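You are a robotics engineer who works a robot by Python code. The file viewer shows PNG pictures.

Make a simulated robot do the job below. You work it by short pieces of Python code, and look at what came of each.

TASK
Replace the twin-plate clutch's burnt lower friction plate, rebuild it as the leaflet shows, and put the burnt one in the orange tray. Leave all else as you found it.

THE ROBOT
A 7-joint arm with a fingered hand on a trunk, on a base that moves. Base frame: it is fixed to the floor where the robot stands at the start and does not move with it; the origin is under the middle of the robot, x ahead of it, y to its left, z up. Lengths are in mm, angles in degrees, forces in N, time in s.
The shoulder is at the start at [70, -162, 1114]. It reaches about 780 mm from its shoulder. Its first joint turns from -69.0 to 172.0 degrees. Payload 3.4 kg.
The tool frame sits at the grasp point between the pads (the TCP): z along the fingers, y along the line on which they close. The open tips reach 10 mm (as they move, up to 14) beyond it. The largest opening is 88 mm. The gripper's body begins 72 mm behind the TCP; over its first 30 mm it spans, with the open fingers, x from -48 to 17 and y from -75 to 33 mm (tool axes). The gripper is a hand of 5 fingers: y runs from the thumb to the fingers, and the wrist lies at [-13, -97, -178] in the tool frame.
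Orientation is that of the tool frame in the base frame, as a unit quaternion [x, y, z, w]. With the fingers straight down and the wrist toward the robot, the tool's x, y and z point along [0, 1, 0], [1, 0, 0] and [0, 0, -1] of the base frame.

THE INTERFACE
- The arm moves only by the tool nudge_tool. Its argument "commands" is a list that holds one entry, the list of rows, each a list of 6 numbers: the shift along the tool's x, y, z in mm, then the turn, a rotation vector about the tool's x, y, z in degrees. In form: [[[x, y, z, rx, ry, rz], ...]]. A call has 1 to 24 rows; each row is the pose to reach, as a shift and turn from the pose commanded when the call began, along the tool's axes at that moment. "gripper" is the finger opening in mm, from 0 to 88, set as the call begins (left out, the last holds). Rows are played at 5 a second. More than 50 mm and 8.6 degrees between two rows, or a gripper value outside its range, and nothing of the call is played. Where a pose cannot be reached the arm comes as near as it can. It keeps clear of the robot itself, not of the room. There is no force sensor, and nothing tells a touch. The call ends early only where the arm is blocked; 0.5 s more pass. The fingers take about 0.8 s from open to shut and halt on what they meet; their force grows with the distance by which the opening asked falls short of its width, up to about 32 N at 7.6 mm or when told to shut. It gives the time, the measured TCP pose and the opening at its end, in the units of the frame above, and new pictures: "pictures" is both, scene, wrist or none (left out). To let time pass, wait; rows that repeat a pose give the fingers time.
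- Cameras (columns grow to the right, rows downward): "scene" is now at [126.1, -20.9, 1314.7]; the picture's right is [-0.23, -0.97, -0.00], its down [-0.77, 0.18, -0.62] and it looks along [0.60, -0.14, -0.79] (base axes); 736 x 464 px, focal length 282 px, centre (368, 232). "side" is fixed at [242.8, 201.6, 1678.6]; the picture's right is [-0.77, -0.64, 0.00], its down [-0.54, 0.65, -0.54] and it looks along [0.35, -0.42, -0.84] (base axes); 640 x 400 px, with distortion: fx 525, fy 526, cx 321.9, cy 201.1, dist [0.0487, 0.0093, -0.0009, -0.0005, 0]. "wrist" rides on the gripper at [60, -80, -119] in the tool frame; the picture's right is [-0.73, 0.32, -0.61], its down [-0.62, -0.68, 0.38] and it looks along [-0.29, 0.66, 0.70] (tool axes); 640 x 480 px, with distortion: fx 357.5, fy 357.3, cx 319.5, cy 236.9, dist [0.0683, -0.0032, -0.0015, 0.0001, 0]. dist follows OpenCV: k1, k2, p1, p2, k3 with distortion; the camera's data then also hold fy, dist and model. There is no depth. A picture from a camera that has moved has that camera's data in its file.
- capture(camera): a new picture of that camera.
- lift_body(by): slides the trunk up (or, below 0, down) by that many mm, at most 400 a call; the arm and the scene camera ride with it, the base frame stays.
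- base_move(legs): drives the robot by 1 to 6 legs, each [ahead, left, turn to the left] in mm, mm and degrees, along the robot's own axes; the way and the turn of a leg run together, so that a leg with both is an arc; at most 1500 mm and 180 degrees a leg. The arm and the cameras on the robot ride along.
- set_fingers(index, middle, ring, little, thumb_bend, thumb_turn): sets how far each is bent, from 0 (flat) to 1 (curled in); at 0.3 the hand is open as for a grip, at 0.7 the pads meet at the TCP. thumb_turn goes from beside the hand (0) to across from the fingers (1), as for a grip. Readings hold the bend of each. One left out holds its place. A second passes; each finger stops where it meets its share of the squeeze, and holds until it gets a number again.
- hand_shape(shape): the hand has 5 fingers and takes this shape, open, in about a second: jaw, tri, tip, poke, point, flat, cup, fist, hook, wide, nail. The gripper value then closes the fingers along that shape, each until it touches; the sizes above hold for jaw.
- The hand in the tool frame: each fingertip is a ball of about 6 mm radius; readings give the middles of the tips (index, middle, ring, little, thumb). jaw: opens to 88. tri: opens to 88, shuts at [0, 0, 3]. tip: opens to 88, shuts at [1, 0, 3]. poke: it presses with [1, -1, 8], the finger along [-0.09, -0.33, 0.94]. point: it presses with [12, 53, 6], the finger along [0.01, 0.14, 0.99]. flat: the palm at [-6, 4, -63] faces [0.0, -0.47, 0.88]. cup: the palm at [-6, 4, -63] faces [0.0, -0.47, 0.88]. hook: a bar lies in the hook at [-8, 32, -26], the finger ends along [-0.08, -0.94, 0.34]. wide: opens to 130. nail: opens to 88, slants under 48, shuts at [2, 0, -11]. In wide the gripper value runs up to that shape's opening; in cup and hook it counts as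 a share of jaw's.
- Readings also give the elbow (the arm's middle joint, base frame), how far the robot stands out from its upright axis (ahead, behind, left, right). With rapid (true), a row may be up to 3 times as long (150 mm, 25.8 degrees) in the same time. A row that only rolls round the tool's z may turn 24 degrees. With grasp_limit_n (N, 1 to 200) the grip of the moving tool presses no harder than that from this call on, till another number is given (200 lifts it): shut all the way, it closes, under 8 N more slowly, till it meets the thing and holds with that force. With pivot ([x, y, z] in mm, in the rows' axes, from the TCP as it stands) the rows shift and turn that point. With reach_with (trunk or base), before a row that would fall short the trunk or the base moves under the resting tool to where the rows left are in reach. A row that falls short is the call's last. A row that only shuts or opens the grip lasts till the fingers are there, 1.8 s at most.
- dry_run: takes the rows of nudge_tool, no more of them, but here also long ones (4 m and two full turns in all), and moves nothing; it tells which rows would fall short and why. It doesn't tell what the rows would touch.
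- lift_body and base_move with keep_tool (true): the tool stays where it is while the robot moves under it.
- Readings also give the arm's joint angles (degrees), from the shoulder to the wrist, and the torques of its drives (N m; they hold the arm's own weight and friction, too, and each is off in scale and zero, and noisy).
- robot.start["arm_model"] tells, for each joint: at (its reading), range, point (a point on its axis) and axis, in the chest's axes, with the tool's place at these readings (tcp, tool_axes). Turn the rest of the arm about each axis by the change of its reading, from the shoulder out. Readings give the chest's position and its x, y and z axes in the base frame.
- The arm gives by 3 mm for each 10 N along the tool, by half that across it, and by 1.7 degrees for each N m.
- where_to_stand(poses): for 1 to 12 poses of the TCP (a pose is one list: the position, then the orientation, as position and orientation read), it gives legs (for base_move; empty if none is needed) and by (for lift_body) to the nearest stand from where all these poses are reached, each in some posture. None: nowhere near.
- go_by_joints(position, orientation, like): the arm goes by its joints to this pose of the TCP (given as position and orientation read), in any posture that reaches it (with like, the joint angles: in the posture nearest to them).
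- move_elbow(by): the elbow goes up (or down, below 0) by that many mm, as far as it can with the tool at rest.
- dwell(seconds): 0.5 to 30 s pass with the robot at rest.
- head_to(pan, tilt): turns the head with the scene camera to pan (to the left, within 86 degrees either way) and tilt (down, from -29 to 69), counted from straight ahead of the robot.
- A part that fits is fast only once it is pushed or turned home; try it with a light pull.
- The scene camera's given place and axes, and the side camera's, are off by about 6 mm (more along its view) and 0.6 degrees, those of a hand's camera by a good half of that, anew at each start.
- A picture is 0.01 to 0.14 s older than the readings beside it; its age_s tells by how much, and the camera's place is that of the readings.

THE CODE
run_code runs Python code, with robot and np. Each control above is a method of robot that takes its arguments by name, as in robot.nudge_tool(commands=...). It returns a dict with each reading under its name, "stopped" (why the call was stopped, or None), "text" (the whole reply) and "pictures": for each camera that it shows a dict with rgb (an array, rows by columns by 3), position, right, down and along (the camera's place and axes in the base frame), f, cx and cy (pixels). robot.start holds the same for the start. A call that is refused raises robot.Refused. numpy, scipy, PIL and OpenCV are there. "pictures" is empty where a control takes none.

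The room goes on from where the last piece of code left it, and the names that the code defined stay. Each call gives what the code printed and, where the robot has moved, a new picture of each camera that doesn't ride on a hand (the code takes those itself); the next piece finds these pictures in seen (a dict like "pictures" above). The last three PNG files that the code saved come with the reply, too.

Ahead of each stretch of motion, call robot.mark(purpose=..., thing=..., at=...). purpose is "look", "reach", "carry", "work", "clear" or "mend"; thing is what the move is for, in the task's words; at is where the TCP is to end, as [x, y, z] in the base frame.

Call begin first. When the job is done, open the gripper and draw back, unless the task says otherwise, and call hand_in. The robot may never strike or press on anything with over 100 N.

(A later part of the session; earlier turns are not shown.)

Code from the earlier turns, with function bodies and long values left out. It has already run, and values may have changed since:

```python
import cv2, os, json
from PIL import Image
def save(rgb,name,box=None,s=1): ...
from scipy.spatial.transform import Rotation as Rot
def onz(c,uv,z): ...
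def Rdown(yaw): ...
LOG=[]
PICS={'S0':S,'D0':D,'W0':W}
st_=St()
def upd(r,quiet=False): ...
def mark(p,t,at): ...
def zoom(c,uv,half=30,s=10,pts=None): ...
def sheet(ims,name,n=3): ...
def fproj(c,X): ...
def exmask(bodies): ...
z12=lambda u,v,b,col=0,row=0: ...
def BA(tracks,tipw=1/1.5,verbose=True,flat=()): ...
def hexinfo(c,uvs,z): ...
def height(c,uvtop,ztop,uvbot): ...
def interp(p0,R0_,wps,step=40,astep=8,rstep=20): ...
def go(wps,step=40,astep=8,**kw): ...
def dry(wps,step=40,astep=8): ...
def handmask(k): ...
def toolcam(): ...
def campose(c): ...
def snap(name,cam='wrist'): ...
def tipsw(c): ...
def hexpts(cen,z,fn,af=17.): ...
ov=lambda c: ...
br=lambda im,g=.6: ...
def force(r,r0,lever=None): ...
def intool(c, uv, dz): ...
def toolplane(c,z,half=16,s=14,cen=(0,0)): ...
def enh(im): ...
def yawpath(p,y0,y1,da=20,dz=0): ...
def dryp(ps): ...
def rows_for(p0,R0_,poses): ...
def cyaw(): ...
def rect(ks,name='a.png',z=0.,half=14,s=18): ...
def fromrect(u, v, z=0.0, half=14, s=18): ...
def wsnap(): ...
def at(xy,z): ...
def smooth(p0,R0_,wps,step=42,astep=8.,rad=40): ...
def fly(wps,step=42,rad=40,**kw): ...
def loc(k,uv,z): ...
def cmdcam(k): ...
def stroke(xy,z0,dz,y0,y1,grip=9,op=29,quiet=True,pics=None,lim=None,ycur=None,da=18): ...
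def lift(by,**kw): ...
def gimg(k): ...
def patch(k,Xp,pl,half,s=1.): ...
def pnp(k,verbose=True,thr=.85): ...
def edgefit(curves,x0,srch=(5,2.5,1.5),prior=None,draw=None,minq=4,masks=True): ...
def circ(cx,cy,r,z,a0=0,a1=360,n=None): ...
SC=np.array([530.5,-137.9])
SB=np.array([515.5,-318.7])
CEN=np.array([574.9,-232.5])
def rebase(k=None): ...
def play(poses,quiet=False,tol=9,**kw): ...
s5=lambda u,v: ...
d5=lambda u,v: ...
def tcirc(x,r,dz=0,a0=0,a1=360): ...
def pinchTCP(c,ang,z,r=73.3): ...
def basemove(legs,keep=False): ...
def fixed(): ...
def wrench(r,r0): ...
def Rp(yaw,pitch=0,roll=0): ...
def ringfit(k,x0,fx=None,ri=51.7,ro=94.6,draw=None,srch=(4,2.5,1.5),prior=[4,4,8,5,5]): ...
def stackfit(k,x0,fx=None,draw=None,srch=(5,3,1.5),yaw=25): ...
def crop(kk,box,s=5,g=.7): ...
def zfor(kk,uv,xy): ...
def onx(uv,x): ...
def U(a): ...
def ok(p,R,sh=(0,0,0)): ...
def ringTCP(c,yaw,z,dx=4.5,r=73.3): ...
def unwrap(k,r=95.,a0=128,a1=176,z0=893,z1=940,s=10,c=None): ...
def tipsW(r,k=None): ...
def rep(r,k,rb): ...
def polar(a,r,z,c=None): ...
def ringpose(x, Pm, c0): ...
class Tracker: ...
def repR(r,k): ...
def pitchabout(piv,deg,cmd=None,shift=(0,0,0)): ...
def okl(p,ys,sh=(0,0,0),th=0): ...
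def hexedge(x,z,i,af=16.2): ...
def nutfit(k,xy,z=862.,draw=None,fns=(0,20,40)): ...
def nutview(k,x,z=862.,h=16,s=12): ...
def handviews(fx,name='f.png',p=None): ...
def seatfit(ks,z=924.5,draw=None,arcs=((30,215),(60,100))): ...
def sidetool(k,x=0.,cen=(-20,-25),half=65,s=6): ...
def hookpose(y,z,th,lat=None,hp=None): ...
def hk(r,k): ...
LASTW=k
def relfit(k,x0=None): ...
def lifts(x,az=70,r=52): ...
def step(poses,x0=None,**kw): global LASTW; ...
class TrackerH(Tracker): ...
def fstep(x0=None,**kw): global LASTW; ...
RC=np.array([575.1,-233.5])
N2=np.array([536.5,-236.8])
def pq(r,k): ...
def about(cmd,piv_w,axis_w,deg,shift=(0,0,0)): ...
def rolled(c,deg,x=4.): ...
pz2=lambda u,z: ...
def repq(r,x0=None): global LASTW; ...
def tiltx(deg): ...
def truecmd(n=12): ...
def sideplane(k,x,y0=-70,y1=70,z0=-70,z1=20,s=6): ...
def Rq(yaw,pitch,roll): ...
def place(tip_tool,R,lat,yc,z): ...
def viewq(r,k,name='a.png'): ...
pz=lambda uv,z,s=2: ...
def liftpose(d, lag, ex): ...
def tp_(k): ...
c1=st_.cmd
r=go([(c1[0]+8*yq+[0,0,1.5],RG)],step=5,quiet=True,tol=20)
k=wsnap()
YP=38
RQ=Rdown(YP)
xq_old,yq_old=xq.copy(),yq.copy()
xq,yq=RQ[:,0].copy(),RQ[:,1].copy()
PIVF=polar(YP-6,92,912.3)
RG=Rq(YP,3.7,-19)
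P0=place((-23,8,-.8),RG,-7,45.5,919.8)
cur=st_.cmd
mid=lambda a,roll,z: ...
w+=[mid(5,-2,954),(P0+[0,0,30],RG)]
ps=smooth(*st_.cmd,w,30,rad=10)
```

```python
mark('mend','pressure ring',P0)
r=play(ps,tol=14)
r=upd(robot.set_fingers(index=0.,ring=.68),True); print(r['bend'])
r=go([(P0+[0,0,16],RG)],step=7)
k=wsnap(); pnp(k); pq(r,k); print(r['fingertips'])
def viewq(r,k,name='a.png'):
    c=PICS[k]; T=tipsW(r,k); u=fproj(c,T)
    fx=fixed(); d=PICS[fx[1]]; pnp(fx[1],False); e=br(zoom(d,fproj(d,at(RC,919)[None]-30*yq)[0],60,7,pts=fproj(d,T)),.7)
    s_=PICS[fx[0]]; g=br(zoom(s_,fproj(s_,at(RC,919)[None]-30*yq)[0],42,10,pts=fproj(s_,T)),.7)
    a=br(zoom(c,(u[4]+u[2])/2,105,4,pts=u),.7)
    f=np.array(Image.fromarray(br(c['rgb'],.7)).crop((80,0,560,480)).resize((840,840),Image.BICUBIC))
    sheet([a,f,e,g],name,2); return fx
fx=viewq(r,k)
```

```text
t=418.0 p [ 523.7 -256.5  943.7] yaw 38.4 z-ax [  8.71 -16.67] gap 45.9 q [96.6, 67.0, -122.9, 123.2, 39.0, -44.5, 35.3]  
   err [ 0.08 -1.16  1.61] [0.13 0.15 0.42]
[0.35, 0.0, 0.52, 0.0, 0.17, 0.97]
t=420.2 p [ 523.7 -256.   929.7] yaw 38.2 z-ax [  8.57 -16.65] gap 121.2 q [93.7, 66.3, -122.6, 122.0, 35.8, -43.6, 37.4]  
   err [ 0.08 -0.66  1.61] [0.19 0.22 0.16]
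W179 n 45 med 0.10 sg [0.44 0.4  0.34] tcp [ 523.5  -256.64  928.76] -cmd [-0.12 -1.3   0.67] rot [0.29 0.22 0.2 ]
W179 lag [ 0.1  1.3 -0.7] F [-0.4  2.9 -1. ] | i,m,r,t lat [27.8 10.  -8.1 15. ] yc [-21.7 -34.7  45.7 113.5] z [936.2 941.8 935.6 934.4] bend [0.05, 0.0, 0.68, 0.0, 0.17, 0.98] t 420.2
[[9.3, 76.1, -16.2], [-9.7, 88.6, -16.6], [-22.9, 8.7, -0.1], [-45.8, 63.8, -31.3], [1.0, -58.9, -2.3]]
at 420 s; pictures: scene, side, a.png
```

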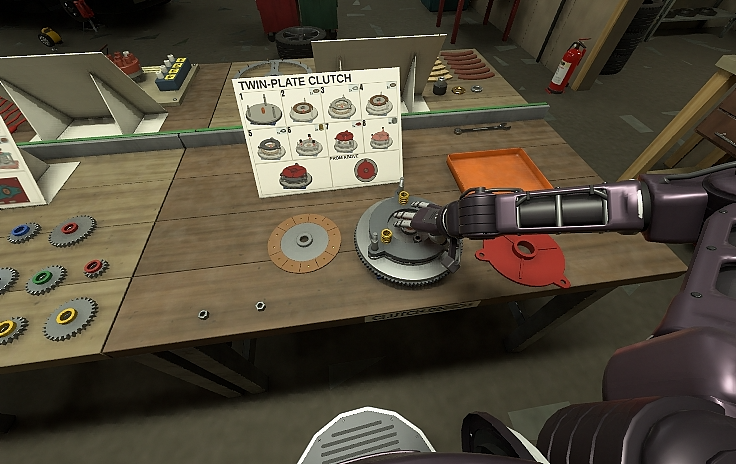

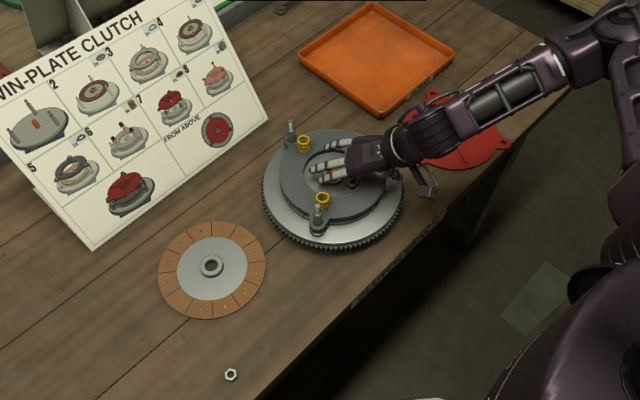

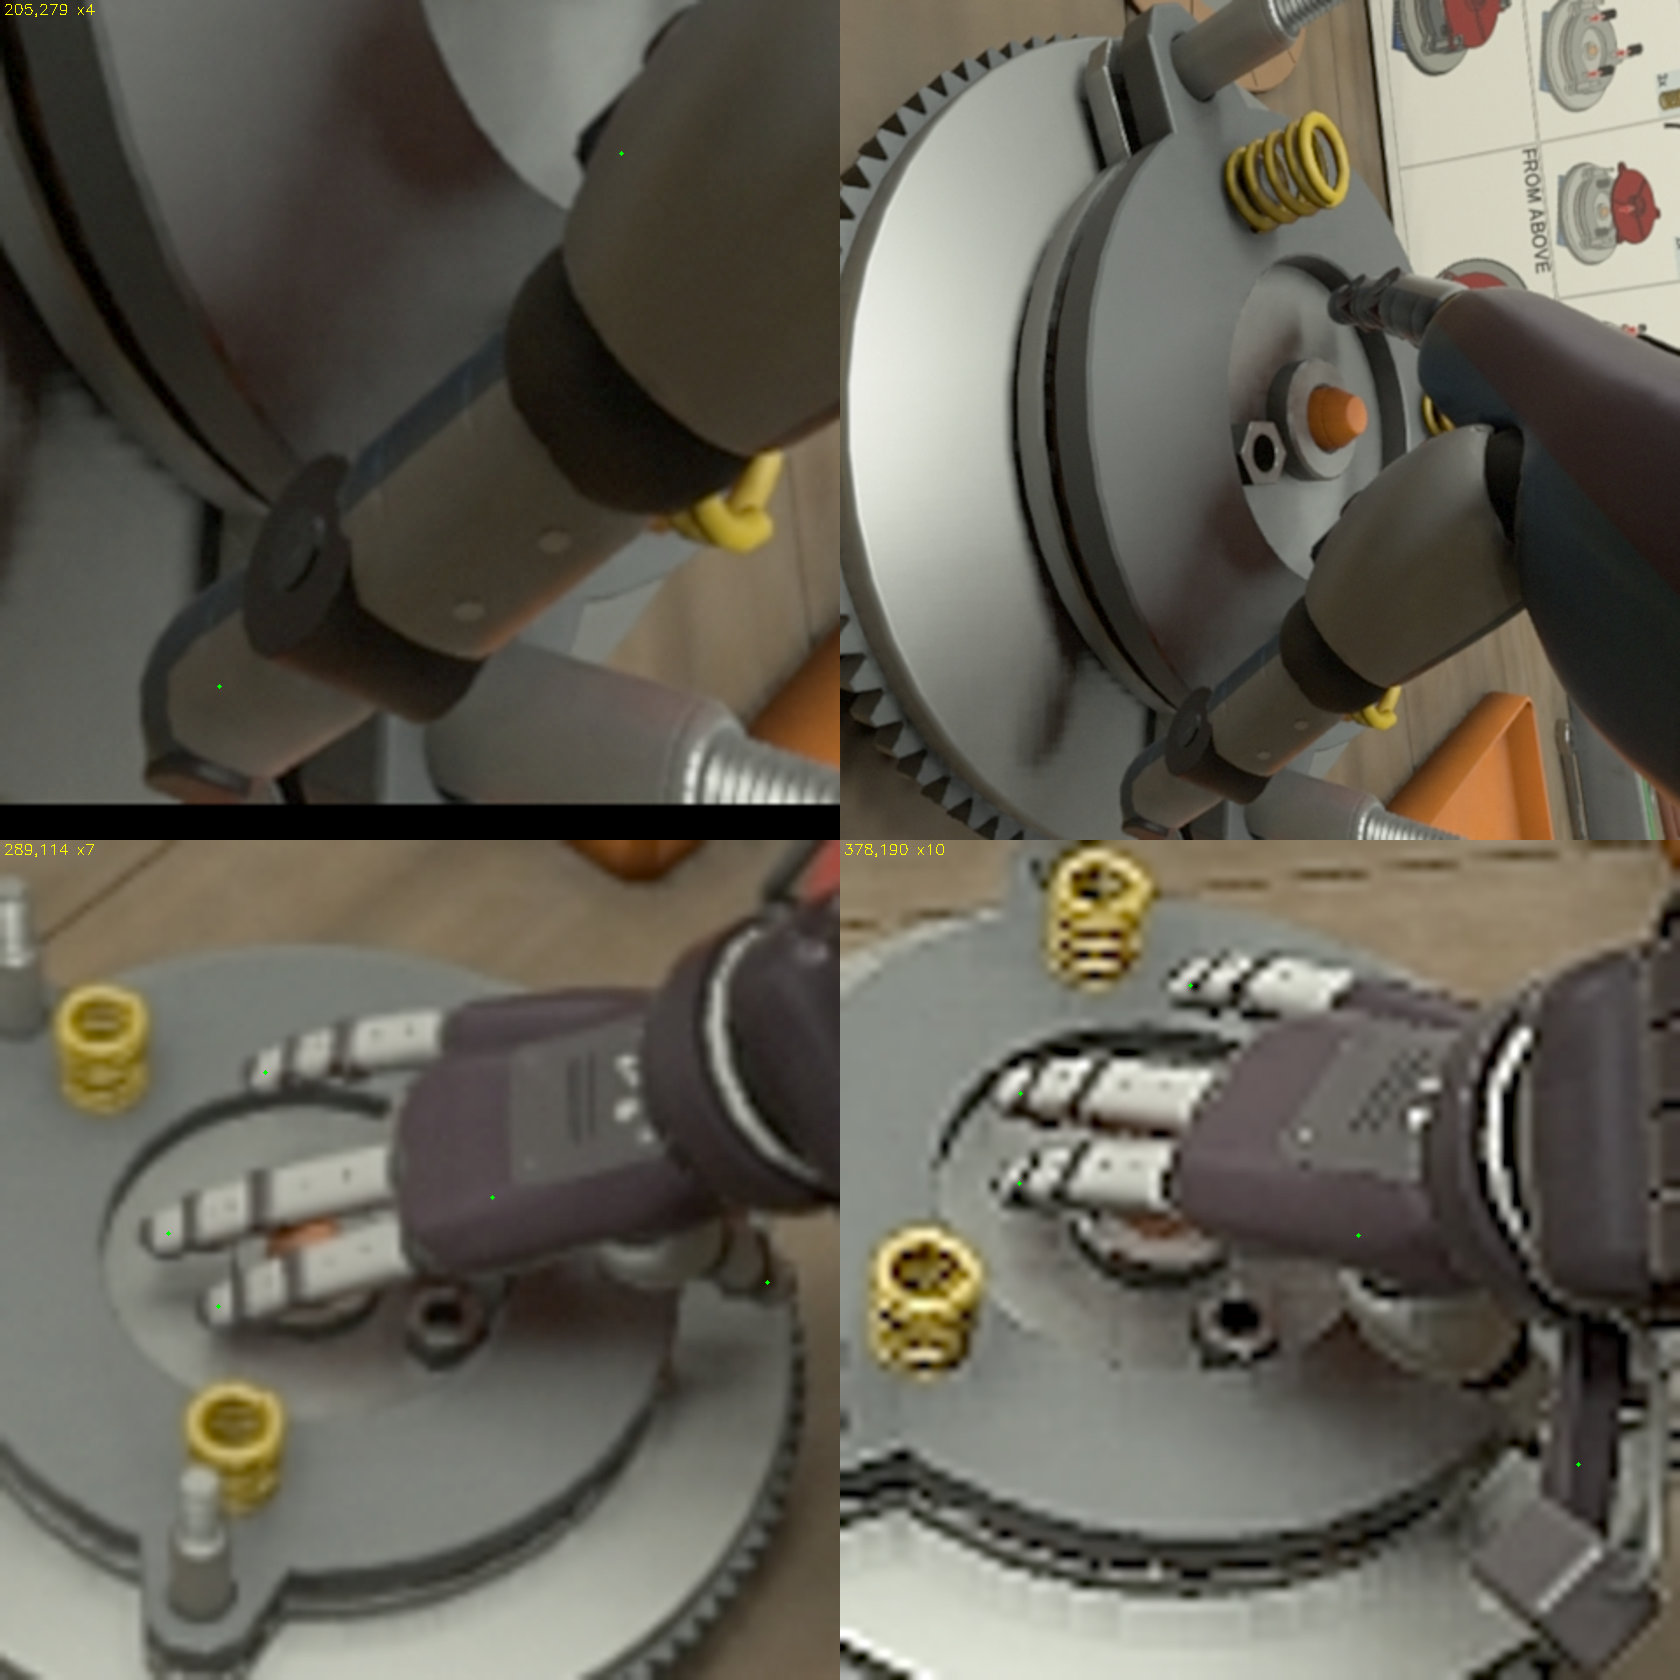

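```python
OFF=1.0*xq+[0,0,0.]
PA=P0+OFF+1.3*yq
r=go([(PA+[0,0,3.5],RG)],step=7,quiet=True); rb=r
r=go([(PA+[0,0,-1.2],RG)],step=3,quiet=True); k=wsnap(); pnp(k,False); pq(r,k); print(r['fingertips'])
PB=PA-19*yq+[0,0,2.5]
r=go([(PB,RG)],step=5,quiet=True,tol=20); k=wsnap(); pnp(k,False); pq(r,k); print(r['fingertips']); fx=viewq(r,k)
```

```text
W180 lag [-0.5  0.1 -1.9] F [ 1.2 -2.9 -1.2] | i,m,r,t lat [30.8 11.5 -7.4 16.6] yc [-28.4 -37.2  43.7 111. ] z [923.4 926.1 920.7 918.3] bend [0.01, 0.0, 0.69, 0.0, 0.18, 0.99] t 422.0
[[9.6, 80.0, -19.7], [-9.7, 88.6, -16.6], [-24.0, 8.1, -0.7], [-45.8, 63.8, -31.3], [1.0, -58.9, -2.3]]
W181 lag [-2.3 -4.  -0.6] F [-2.6 -9.7  2.4] | i,m,r,t lat [33.6 14.5 -8.3 18.1] yc [-13.2 -22.2  49.3 126. ] z [925.8 928.5 920.4 920.7] bend [0.01, 0.0, 0.58, 0.0, 0.18, 0.99] t 423.2
[[9.6, 80.0, -19.7], [-9.7, 88.6, -16.6], [-26.4, 17.5, 2.3], [-45.8, 63.8, -31.3], [1.0, -58.9, -2.3]]
at 423 s; pictures: scene, side, a.png
```

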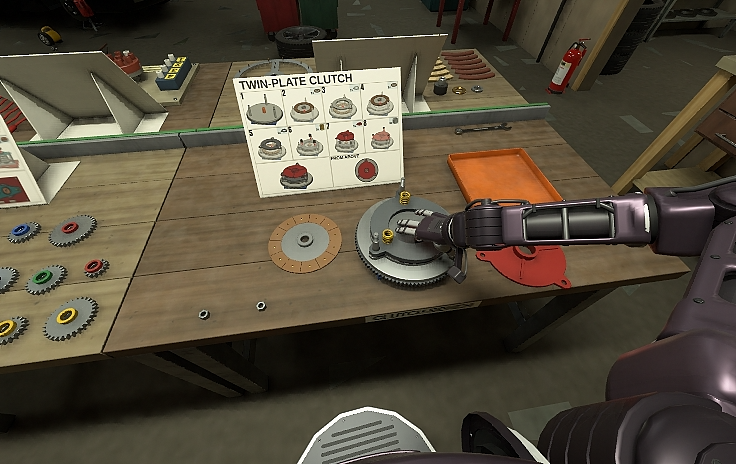

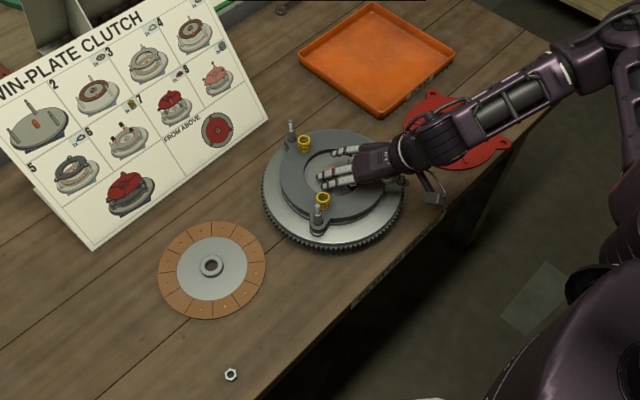

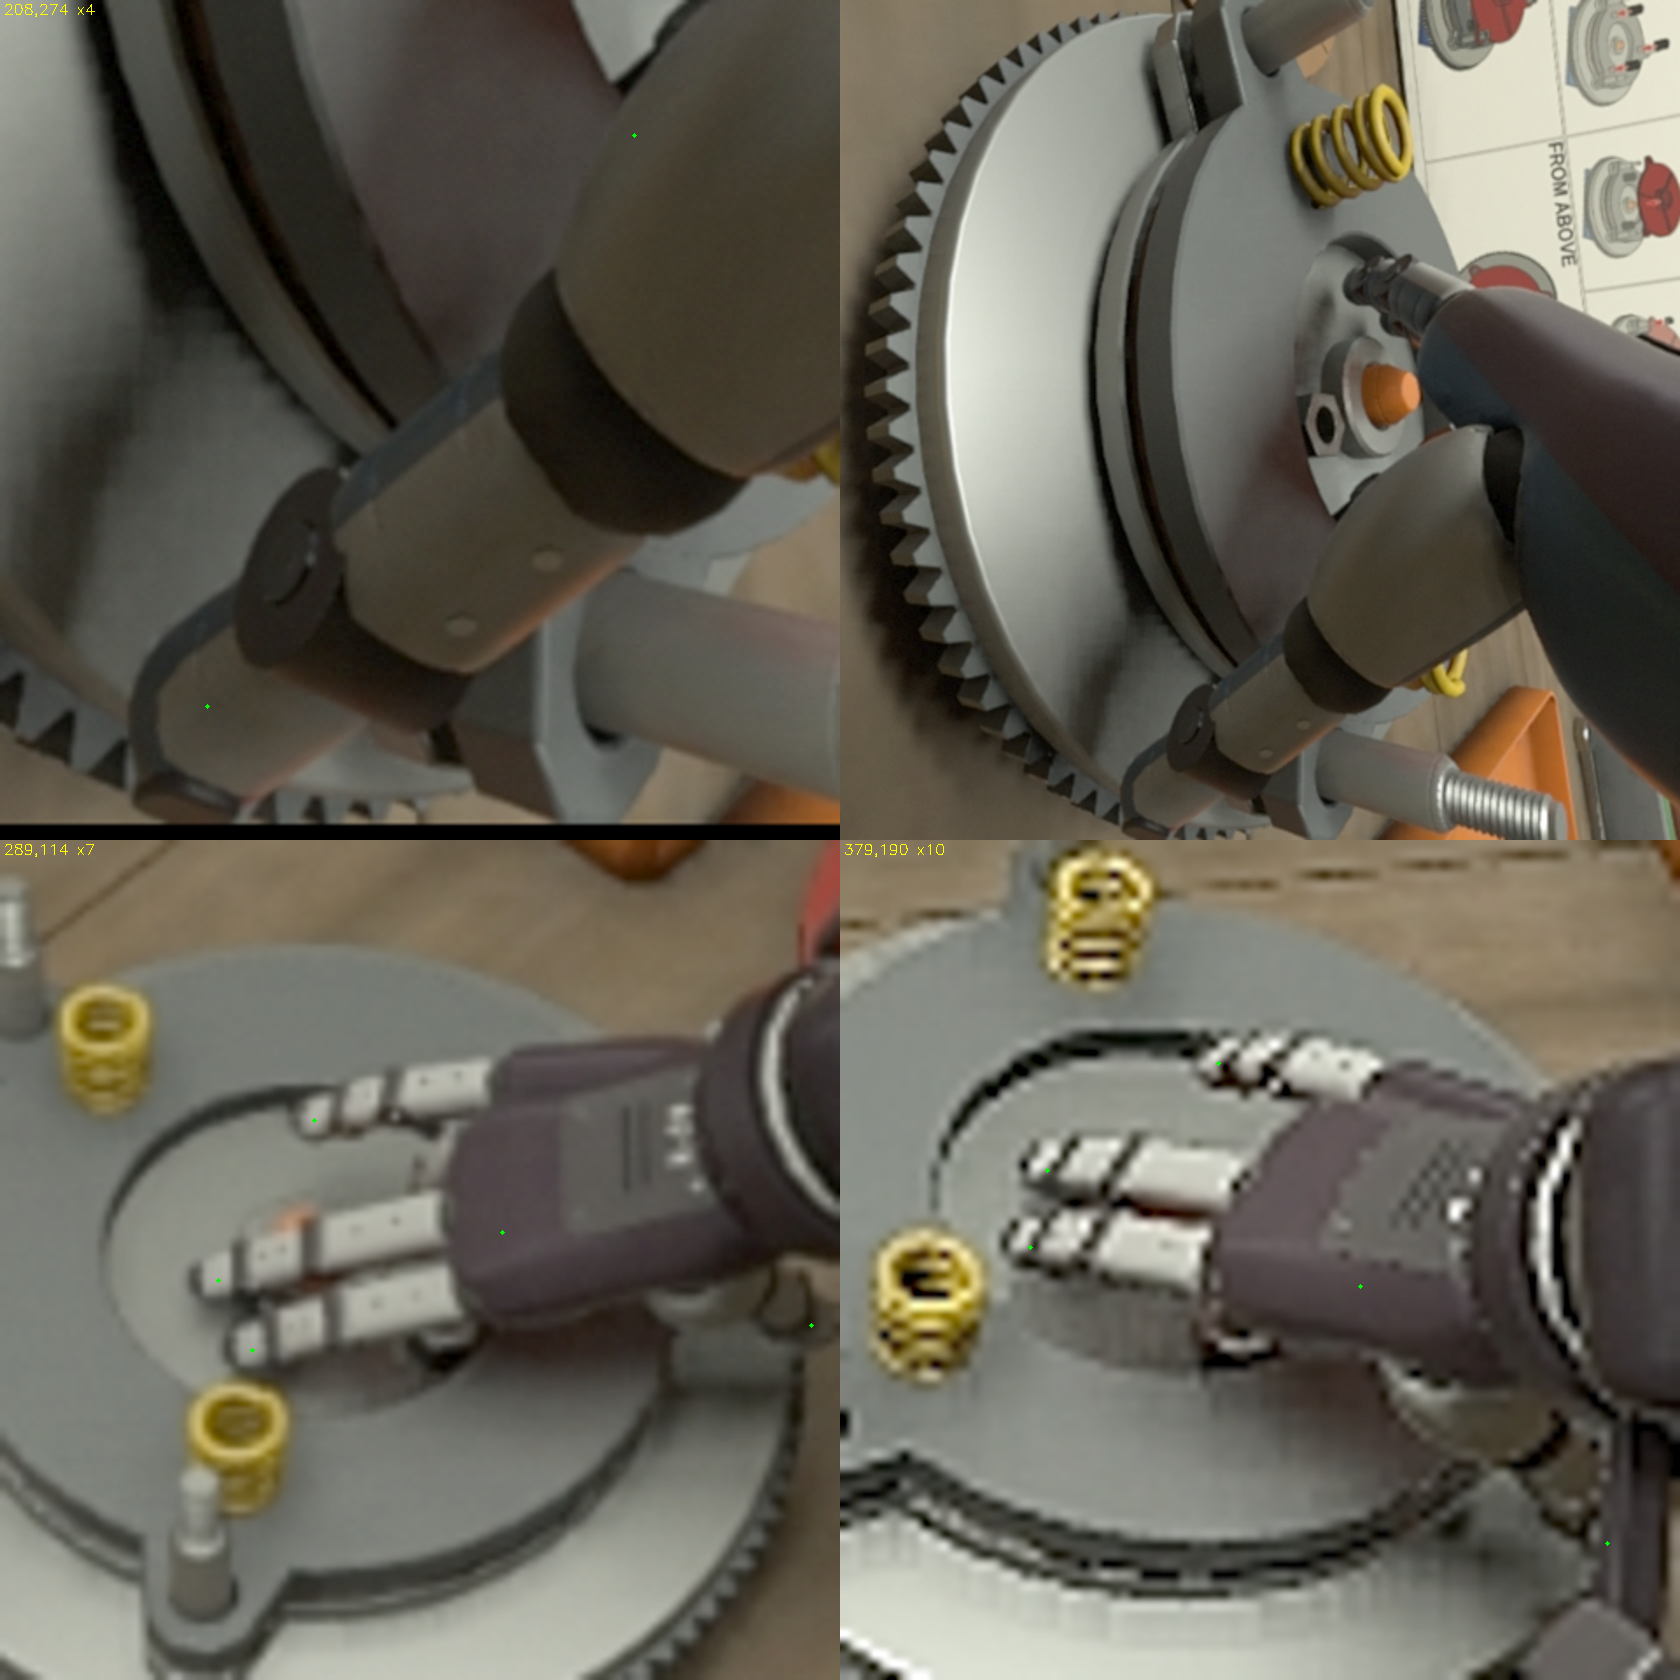

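```python
PB2=PB-4*yq-2.5*xq+[0,0,-.5]
r=go([(PB2,RG)],step=5,quiet=True,tol=20,grasp_limit_n=22)
print(r['fingertips'][2],np.round(force(r,rb)[0]@np.c_[xq,yq,[0,0,1]],1))
r=upd(robot.set_fingers(thumb_bend=.80),True); print(r['bend'],r['fingertips'][4])
r=upd(robot.dwell(seconds=.8),True)
k=wsnap(); pnp(k,False); pq(r,k); print(r['fingertips']); fx=viewq(r,k)
```

```text
[-26.1, 21.4, 3.3] [ -4.3 -11.9   1.3]
[0.01, 0.0, 0.49, 0.0, 0.0, 1.0] [-0.8, -20.1, 5.3]
W182 lag [ 1.9 -1.8 -1.8] F [-3.3 -1.4 -2.9] | i,m,r,t lat [32.3 13.1 -8.9 12.6] yc [ -4.4 -13.6  48.8  97. ] z [926.5 929.3 918.5 912.2] bend [0.01, 0.0, 0.5, 0.0, 0.0, 1.0] t 425.9
[[9.6, 80.0, -19.7], [-9.7, 88.6, -16.6], [-24.9, 26.6, 4.0], [-45.8, 63.8, -31.3], [-0.9, -20.7, 5.6]]
at 426 s; pictures: scene, side, a.png
```

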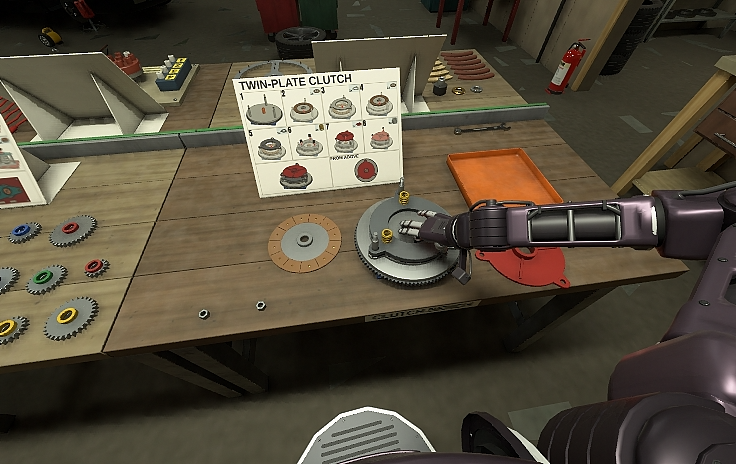

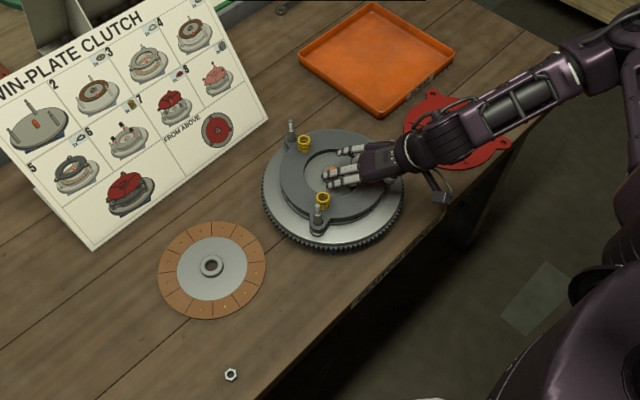

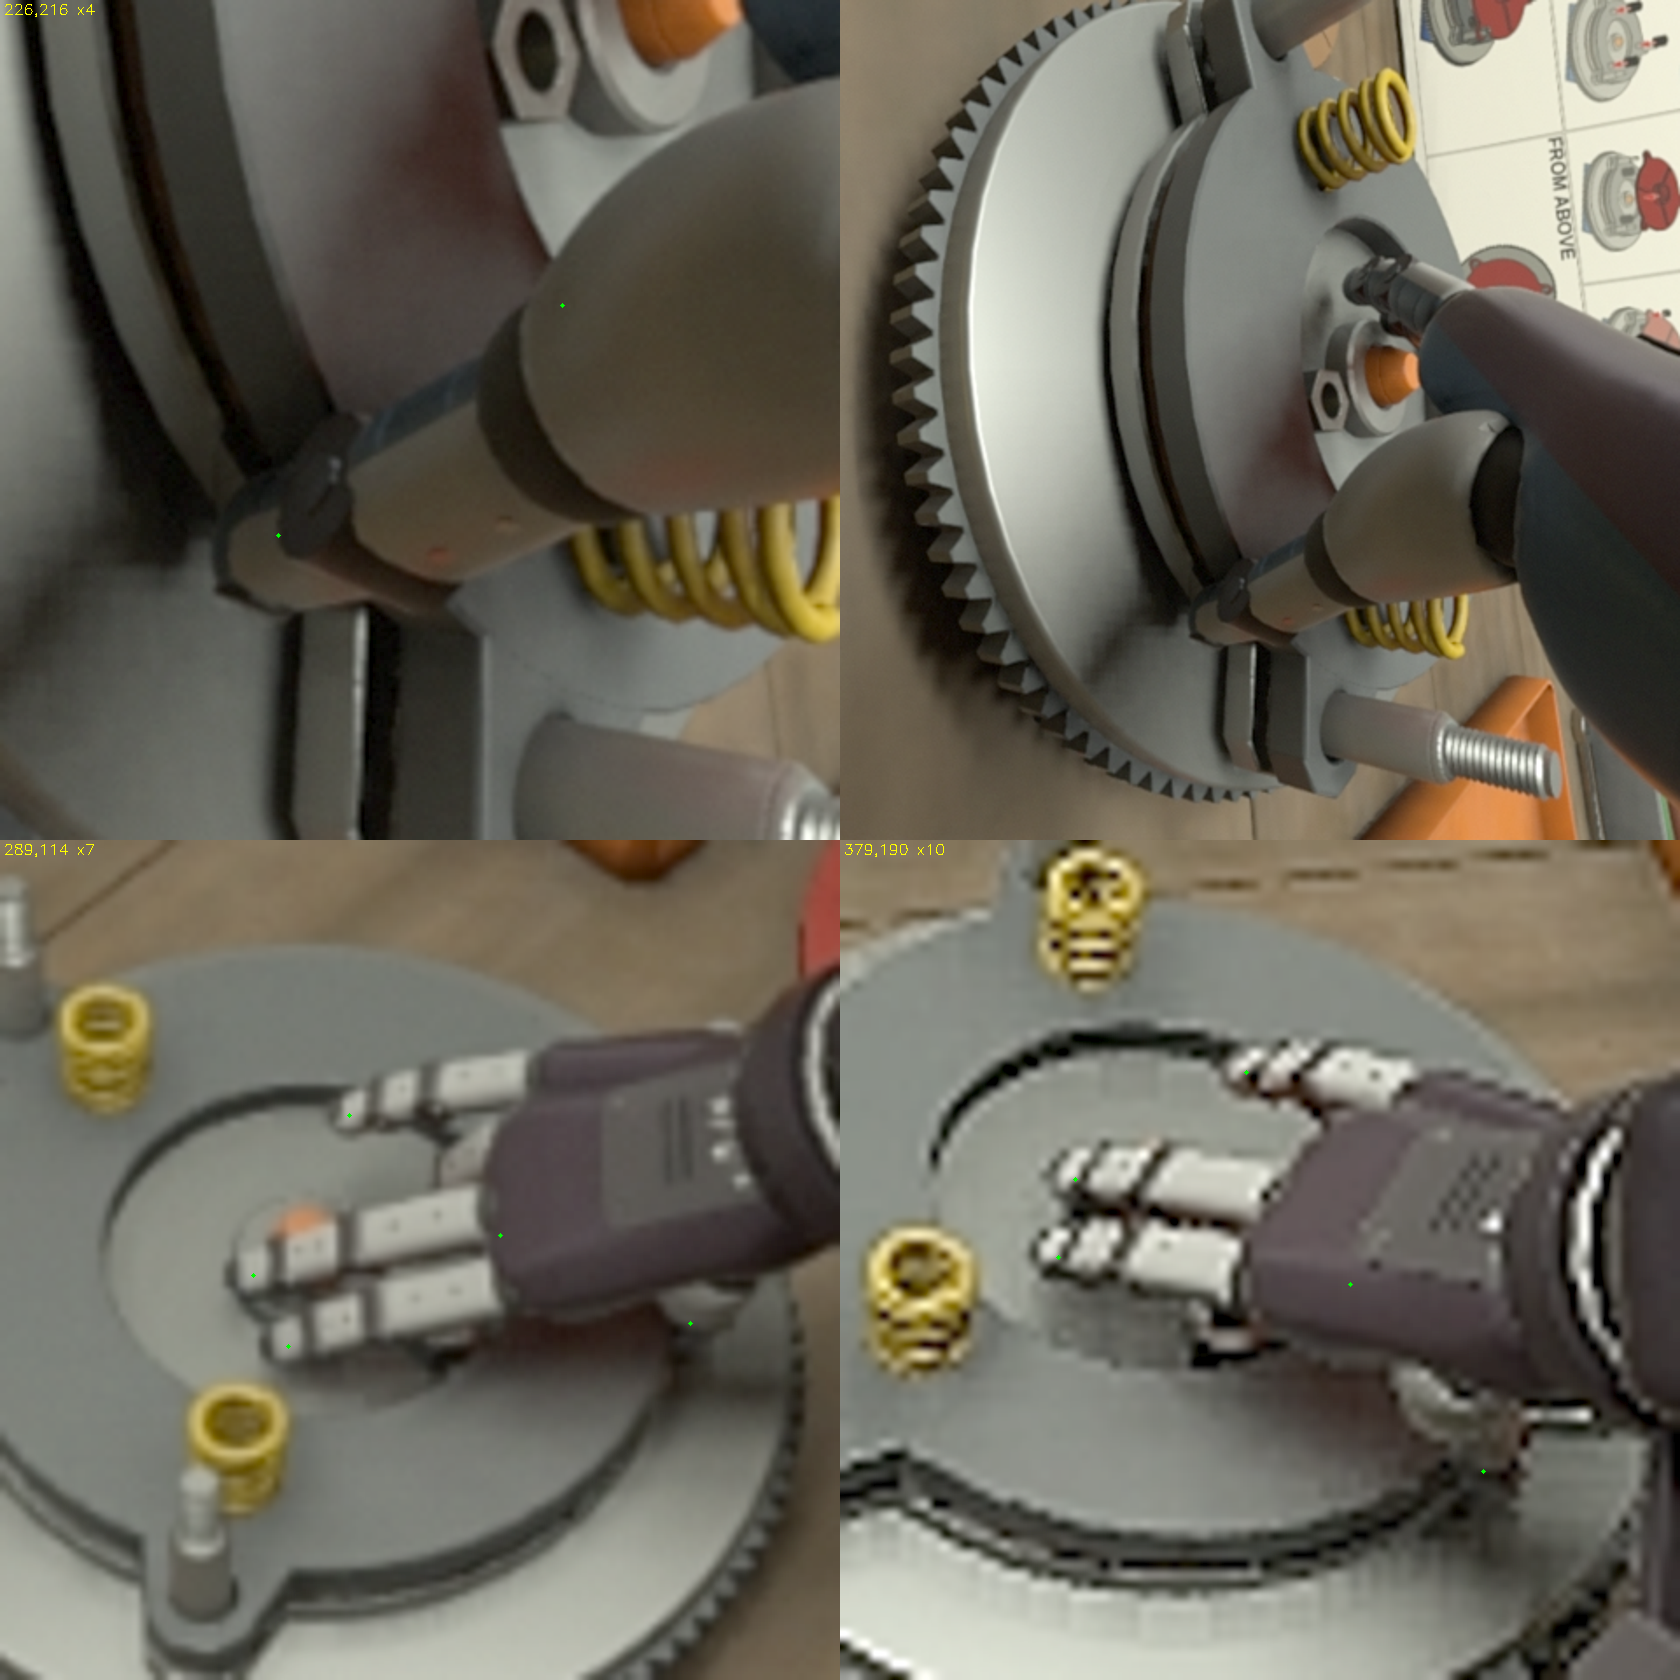

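```python
c=PICS[k]; kref=k
im=br(cv2.resize(c['rgb'],None,fx=2,fy=2,interpolation=cv2.INTER_CUBIC),.7).copy()
ptsR=[polar(a,94.6,924.3) for a in (130,140,150,160,170,180,190,197)]+[polar(a,51.8,924.3) for a in (65,80,95,110,130,150,200)]
ptsR+=[polar(115.2,72,952)+9.5*U(b) for b in range(0,360,60)]+[polar(115.2,72,z)+10*U(b) for z in (930,940) for b in (130,200,270)]
ptsR+=[at(SB,924.3)+15*U(b) for b in (150,190,225)]+[at(SC,924.3)+15*U(b) for b in (170,205)]+[polar(235.2,72,z)+10*U(200) for z in (930,940,950)]
ptsW=[at(SB,975.5)+4.5*U(b) for b in (100,200,280)]+[at(SB,955)+7*U(b) for b in (110,280)]+[polar(a,127,892) for a in (135,150,165,180,195,210,222)]+[at(CEN,929)+8*U(b) for b in (100,200,280)]
for P_,col in ((ptsR,(0,255,0)),(ptsW,(255,0,0))):
    for u in fproj(c,np.array(P_)): cv2.circle(im,(int(u[0]*2+.5),int(u[1]*2+.5)),3,col,-1)
Image.fromarray(im).save('a.png')
```

```text
at 426 s; pictures: a.png
```

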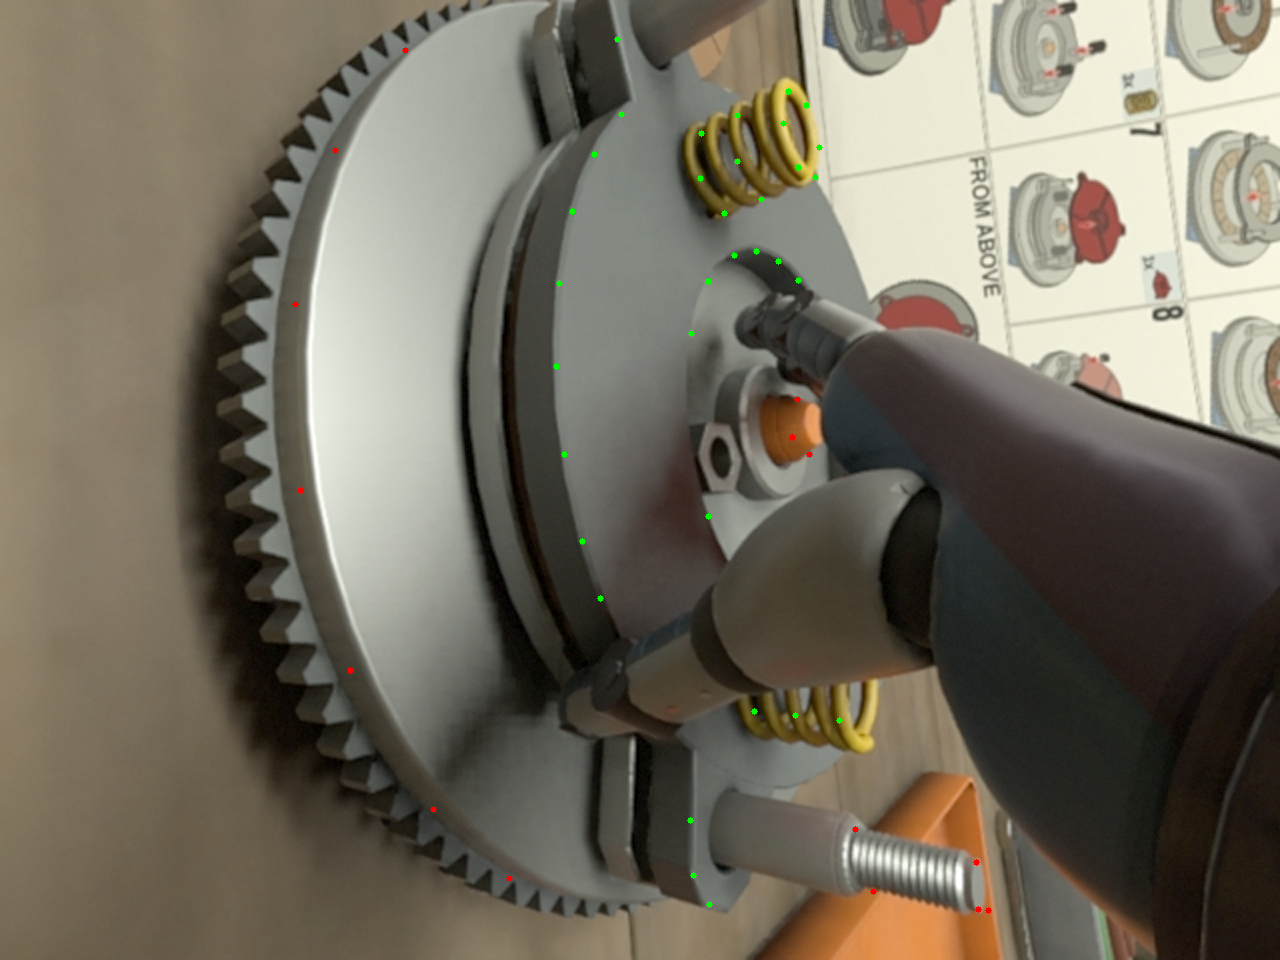

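```python
c=PICS[kref]; pz=lambda uv,z,s=2:onz(c,np.array(uv,float)/s,z)
ptsW=[at(SB,975)+4.5*U(b) for b in (100,280)]+[at(SB,954)+7*U(b) for b in (110,280)]+[pz(u,887) for u in [(390,40),(345,85),(300,140),(265,205),(240,280),(232,365),(232,460),(248,545),(280,630),(315,710),(360,775),(430,850),(500,890),(565,908)]]+[pz((765,425),922),pz((790,400),925),pz((790,460),925)]+[pz(u,880) for u in [(970,775),(935,775)]]+[pz((990,150),890),pz((832,180),855)][:0]
ptsR=[polar(a,94.6,923.8) for a in (130,140,150,160,170,180,190,197)]+[polar(a,51.8,924) for a in (65,80,95,110,130,200)]+[polar(115.2,72,952)+9.5*U(b) for b in range(120,360,60)]+[polar(115.2,72,z)+10*U(b) for z in (930,940) for b in (130,200,270)]+[at(SB,924.3)+15*U(b) for b in (150,190)]+[at(SC,924.3)+15*U(205)]+[pz((635,100),924.3),pz((695,748),924.3)]
TW=Tracker(kref,ptsW,at(RC,919)); TR=Tracker(kref,ptsR,at(RC,919))
AXT=Rdown(YP-3)[:,0]; PIVF=polar(YP-3,92,912.3)
def tiltx(deg): v=np.radians(deg)*AXT; return np.r_[np.cross(v,at(RC,919)-PIVF),np.degrees(v)]
def repq(r,guess):
    global LASTW
    k=wsnap(); pnp(k,False); c=PICS[k]; xw,ew=TW.fit(k,np.zeros(6))
    Rw=Rot.from_rotvec(np.radians(TW.x[3:])).as_matrix(); c['position']=Rw.T@(c['position']-TW.c0-TW.x[:3])+TW.c0
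    for n in ('right','down','along'): c[n]=Rw.T@c[n]
    best=min((TR.fit(k,tiltx(g))[::-1]+(TR.x.copy(),) for g in guess),key=lambda t:t[0]); e,x,TR.x=best; pq(r,k); LASTW=k
    T=tipsW(r,k); Rr=Rot.from_rotvec(np.radians(TR.x[3:])).as_matrix(); Tl=(T-TR.c0-TR.x[:3])@Rr+TR.c0
    L=lambda a,rr:round(float((ringpose(TR.x,polar(a,rr,912.3)[None],TR.c0)[0]-polar(a,rr,912.3))[2]),1)
    print('   ring',x,e,ew,'lift: pinch',L(YP+180,52),'nut',L(188,52),'far',L(YP,92),'| ringf,thumb on ring z',np.round(Tl[[2,4],2],1),'rho',np.round(np.linalg.norm(Tl[[2,4],:2]-RC,axis=1),1),np.array(r['fingertips'])[[2,4]].tolist()); return k
cg=(st_.cmd[0]+1.5*xq,RG.copy())
def liftpose(d,lag,ex=0):
    c_=about(cg,PIVF,AXT,d,(0,0,lag)); return about(c_,c_[0]+c_[1]@np.array([-25,26.6,4.]),AXT,ex)
mark('work','pressure ring',liftpose(5.4,7)[0])
r=play([liftpose(0,2,.5),liftpose(0,4,1.),liftpose(0,5.5,1.5),liftpose(0,5.5,1.5)],quiet=True,tol=14); k=repq(r,(0,.7))
r=play([liftpose(.5,6.5,1.5),liftpose(1,7,1.5),liftpose(1,7,1.5)],quiet=True,tol=14); k=repq(r,(0,1.))
save(br(PICS[k]['rgb'],.6),'a.png',s=2)
```

```text
W183 lag [ 1.5 -0.6  2.5] F [-2.3 -3.9  6.1] | i,m,r,t lat [32.6 13.5 -8.5 13.2] yc [ -4.2 -13.4  49.3  97.6] z [926.7 929.1 919.7 915.2] bend [0.01, 0.0, 0.5, 0.0, 0.0, 1.0] t 426.8
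   ring [-0.03  0.24 -0.07  0.2  -0.12  0.29] 0.055 0.076 lift: pinch -0.3 nut -0.2 far 0.3 | ringf,thumb on ring z [920.  915.6] rho [50.2 98.6] [[-24.9, 26.6, 4.0], [-0.8, -20.8, 5.0]]
W184 lag [ 1.7 -0.4  4.8] F [-3.7  0.   5.9] | i,m,r,t lat [32.4 13.3 -8.6 14.5] yc [ -4.1 -13.4  49.5  98.2] z [927.  929.2 921.1 917.4] bend [0.01, 0.0, 0.49, 0.0, 0.0, 1.0] t 427.5
   ring [-0.15  0.32 -0.18  0.37 -0.09  0.56] 0.068 0.095 lift: pinch -0.5 nut -0.3 far 0.3 | ringf,thumb on ring z [921.6 918. ] rho [50.4 99.3] [[-24.9, 26.6, 4.0], [0.6, -21.0, 4.9]]
at 428 s; pictures: scene, side, a.png
```

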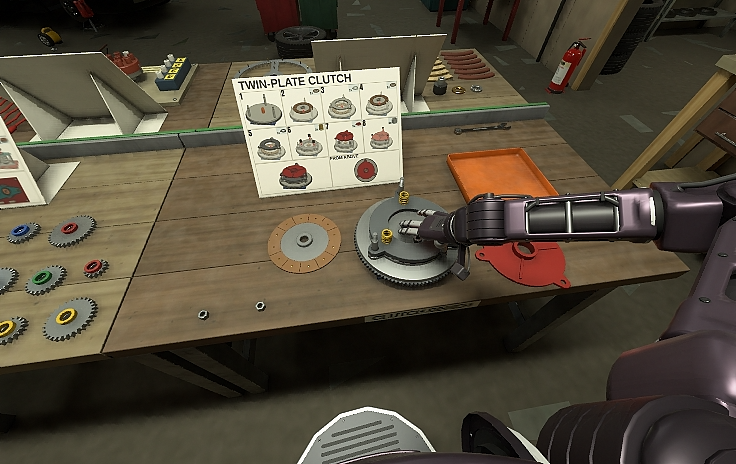

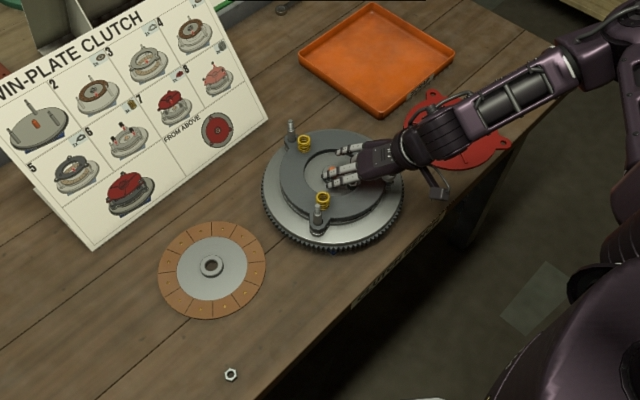

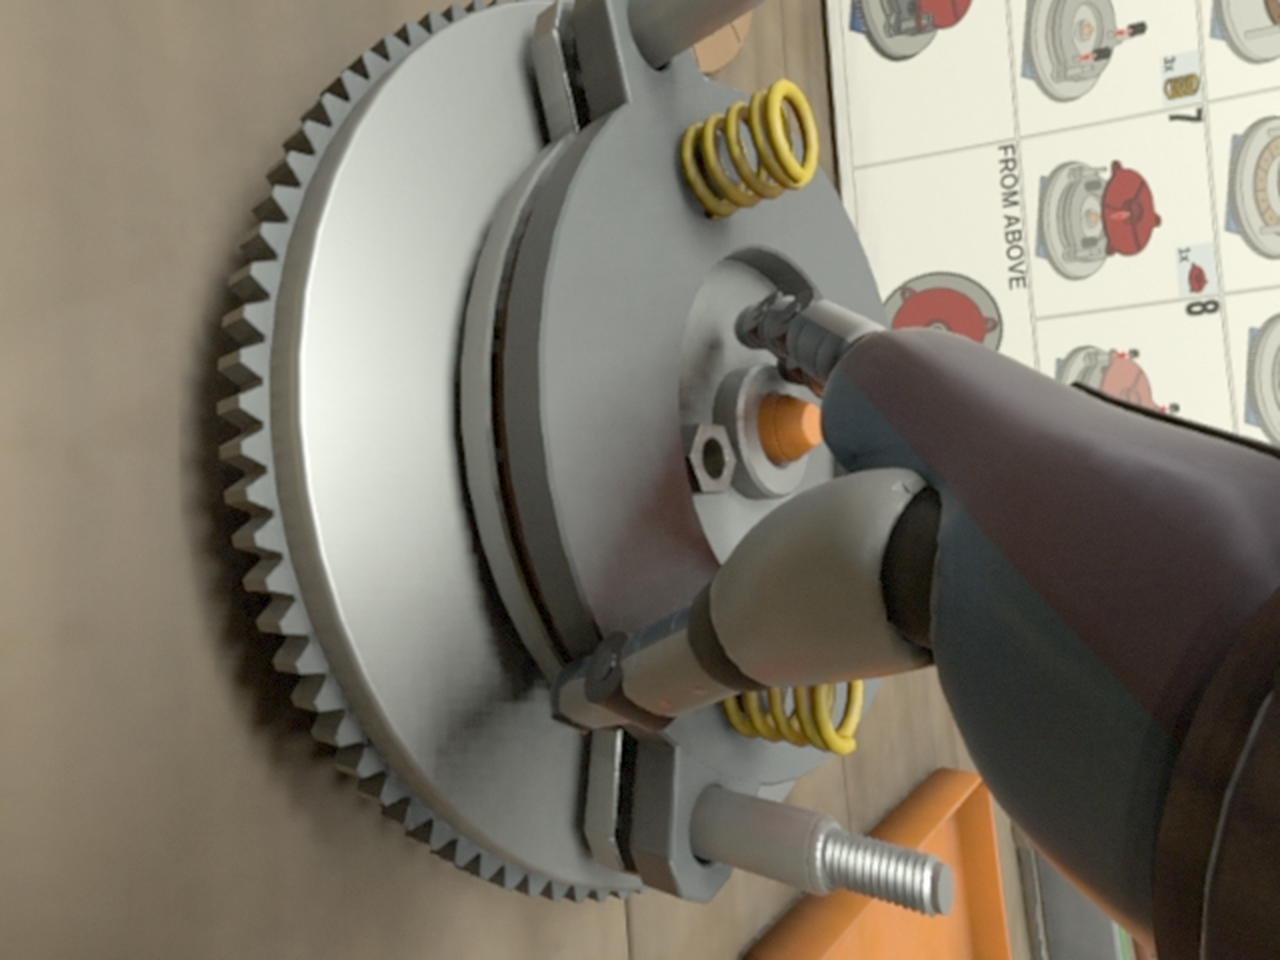

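```python
for kk in ['W179','W180','W181','W182','W183','W184']:
    c=PICS[kk]; p,R=campose(c); print(kk,'read-cmd',np.round((c['tp']-c['cmd'][0])@np.c_[xq,yq,[0,0,1]],1),'cam-cmd',np.round((p-c['cmd'][0])@np.c_[xq,yq,[0,0,1]],1),'rot read',np.round(np.degrees(Rot.from_matrix(c['tR']@c['cmd'][1].T).as_rotvec())@np.c_[xq,yq,[0,0,1]],2),'cam',np.round(np.degrees(Rot.from_matrix(R@c['cmd'][1].T).as_rotvec())@np.c_[xq,yq,[0,0,1]],2))
for L in LOG[-10:]:
    x,s=wrench(L,rb); print(L['time'],L['position'],L['joint torques'],np.round(x[:3]@np.c_[xq,yq,[0,0,1]],1),np.round(x[3:]/5@np.c_[xq,yq,[0,0,1]],2),L['chest position'],L['joint angles'])
print(s)
```

```text
W179 read-cmd [-0.6 -0.3  1.6] cam-cmd [-1.  -0.9  0.7] rot read [0.05 0.29 0.16] cam [-0.01  0.37  0.2 ]
W180 read-cmd [0.9 0.8 2.9] cam-cmd [-0.4  0.3  1.9] rot read [-0.32  0.09  0.12] cam [-0.14  0.21  0.18]
W181 read-cmd [2.1 4.5 0.4] cam-cmd [1.7 4.3 0.6] rot read [-0.11  0.32  0.75] cam [-0.16  0.36  0.7 ]
W182 read-cmd [3.3 0.9 2.8] cam-cmd [ 2.6 -0.4  1.8] rot read [-0.23  0.26  0.98] cam [-0.18  0.22  0.91]
W183 read-cmd [ 1.  -0.9 -2. ] cam-cmd [ 1.3 -0.5 -2.1] rot read [-0.17  0.46  0.97] cam [-0.18  0.59  0.87]
W184 read-cmd [ 1.5  1.  -3.4] cam-cmd [ 1.3 -1.1 -4.8] rot read [0.21 0.62 0.83] cam [-0.02  0.58  0.86]
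419.2 [523.5, -256.5, 943.8] [6.62, -1.47, 0.89, 0.25, -0.17, 0.18, -0.01] [-1.   2.1 -1. ] [0.07 0.05 0.02] [66.3, -23.4, 1231.5] [96.6, 67.0, -122.9, 123.2, 39.0, -44.6, 35.5]
420.2 [523.7, -256.0, 929.7] [6.87, -0.98, 1.0, 0.48, -0.13, 0.22, -0.01] [-1.  -0.1  0.7] [0.03 0.07 0.04] [66.3, -23.4, 1231.5] [93.7, 66.3, -122.6, 122.0, 35.8, -43.6, 37.4]
421.1 [524.1, -253.1, 916.0] [6.61, -1.01, 1.1, 0.53, -0.24, 0.13, 0.03] [0. 0. 0.] [0. 0. 0.] [66.3, -23.4, 1231.5] [90.9, 65.1, -122.1, 120.7, 32.9, -43.0, 39.7]
422.0 [524.1, -252.6, 913.8] [5.28, -0.45, -0.41, 0.87, 0.31, 0.08, 0.08] [ 0.3 -2.9 -1.3] [-0.    0.07  0.04] [66.1, -23.3, 1231.6] [90.2, 64.9, -121.8, 120.2, 32.0, -42.7, 40.1]
423.2 [511.3, -261.0, 915.0] [5.55, 2.51, -0.77, -0.86, 0.3, -1.32, 0.04] [-3.4 -9.3  2.5] [0.01 0.09 0.01] [68.3, -22.4, 1232.1] [90.7, 68.7, -122.4, 122.9, 32.0, -42.2, 37.9]
423.8 [509.7, -264.2, 915.5] [4.79, 3.53, -1.49, -1.73, 0.24, -2.17, 0.03] [ -3.8 -11.2   1.3] [ 0.02 -0.   -0.07] [66.7, -20.8, 1232.2] [90.8, 69.5, -122.6, 122.9, 32.1, -41.4, 36.9]
425.1 [504.2, -268.3, 916.9] [6.01, -0.06, 0.33, -1.2, -0.1, -0.61, 0.34] [-2.9  0.6 -3.3] [ 0.02  0.01 -0.09] [64.6, -23.0, 1232.4] [91.0, 70.0, -122.8, 123.2, 32.2, -41.5, 36.4]
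425.9 [506.1, -266.7, 916.9] [5.6, 0.24, 0.36, -1.1, -0.17, -0.66, 0.26] [-2.5 -0.7 -3.3] [-0.02 -0.02 -0.08] [65.0, -22.8, 1232.4] [91.0, 70.0, -122.8, 123.2, 32.2, -41.6, 36.6]
426.8 [505.2, -268.5, 918.3] [8.38, 0.66, 2.02, -0.34, -0.43, -0.43, 0.18] [-2.3 -3.5  5.6] [-0.03  0.03 -0.04] [66.6, -23.5, 1230.9] [92.4, 69.6, -123.1, 123.4, 35.3, -42.8, 34.7]
427.5 [506.4, -266.9, 921.4] [9.9, -0.42, 2.88, -0.81, -0.81, -0.32, 0.12] [-3.3  1.   6.1] [ 0.07  0.01 -0.06] [66.8, -23.9, 1231.0] [93.4, 68.9, -123.3, 123.3, 37.8, -44.1, 33.4]
[0.97 0.8  0.86 0.17 0.24 0.12]
at 428 s; pictures: none, as the robot has not moved
```

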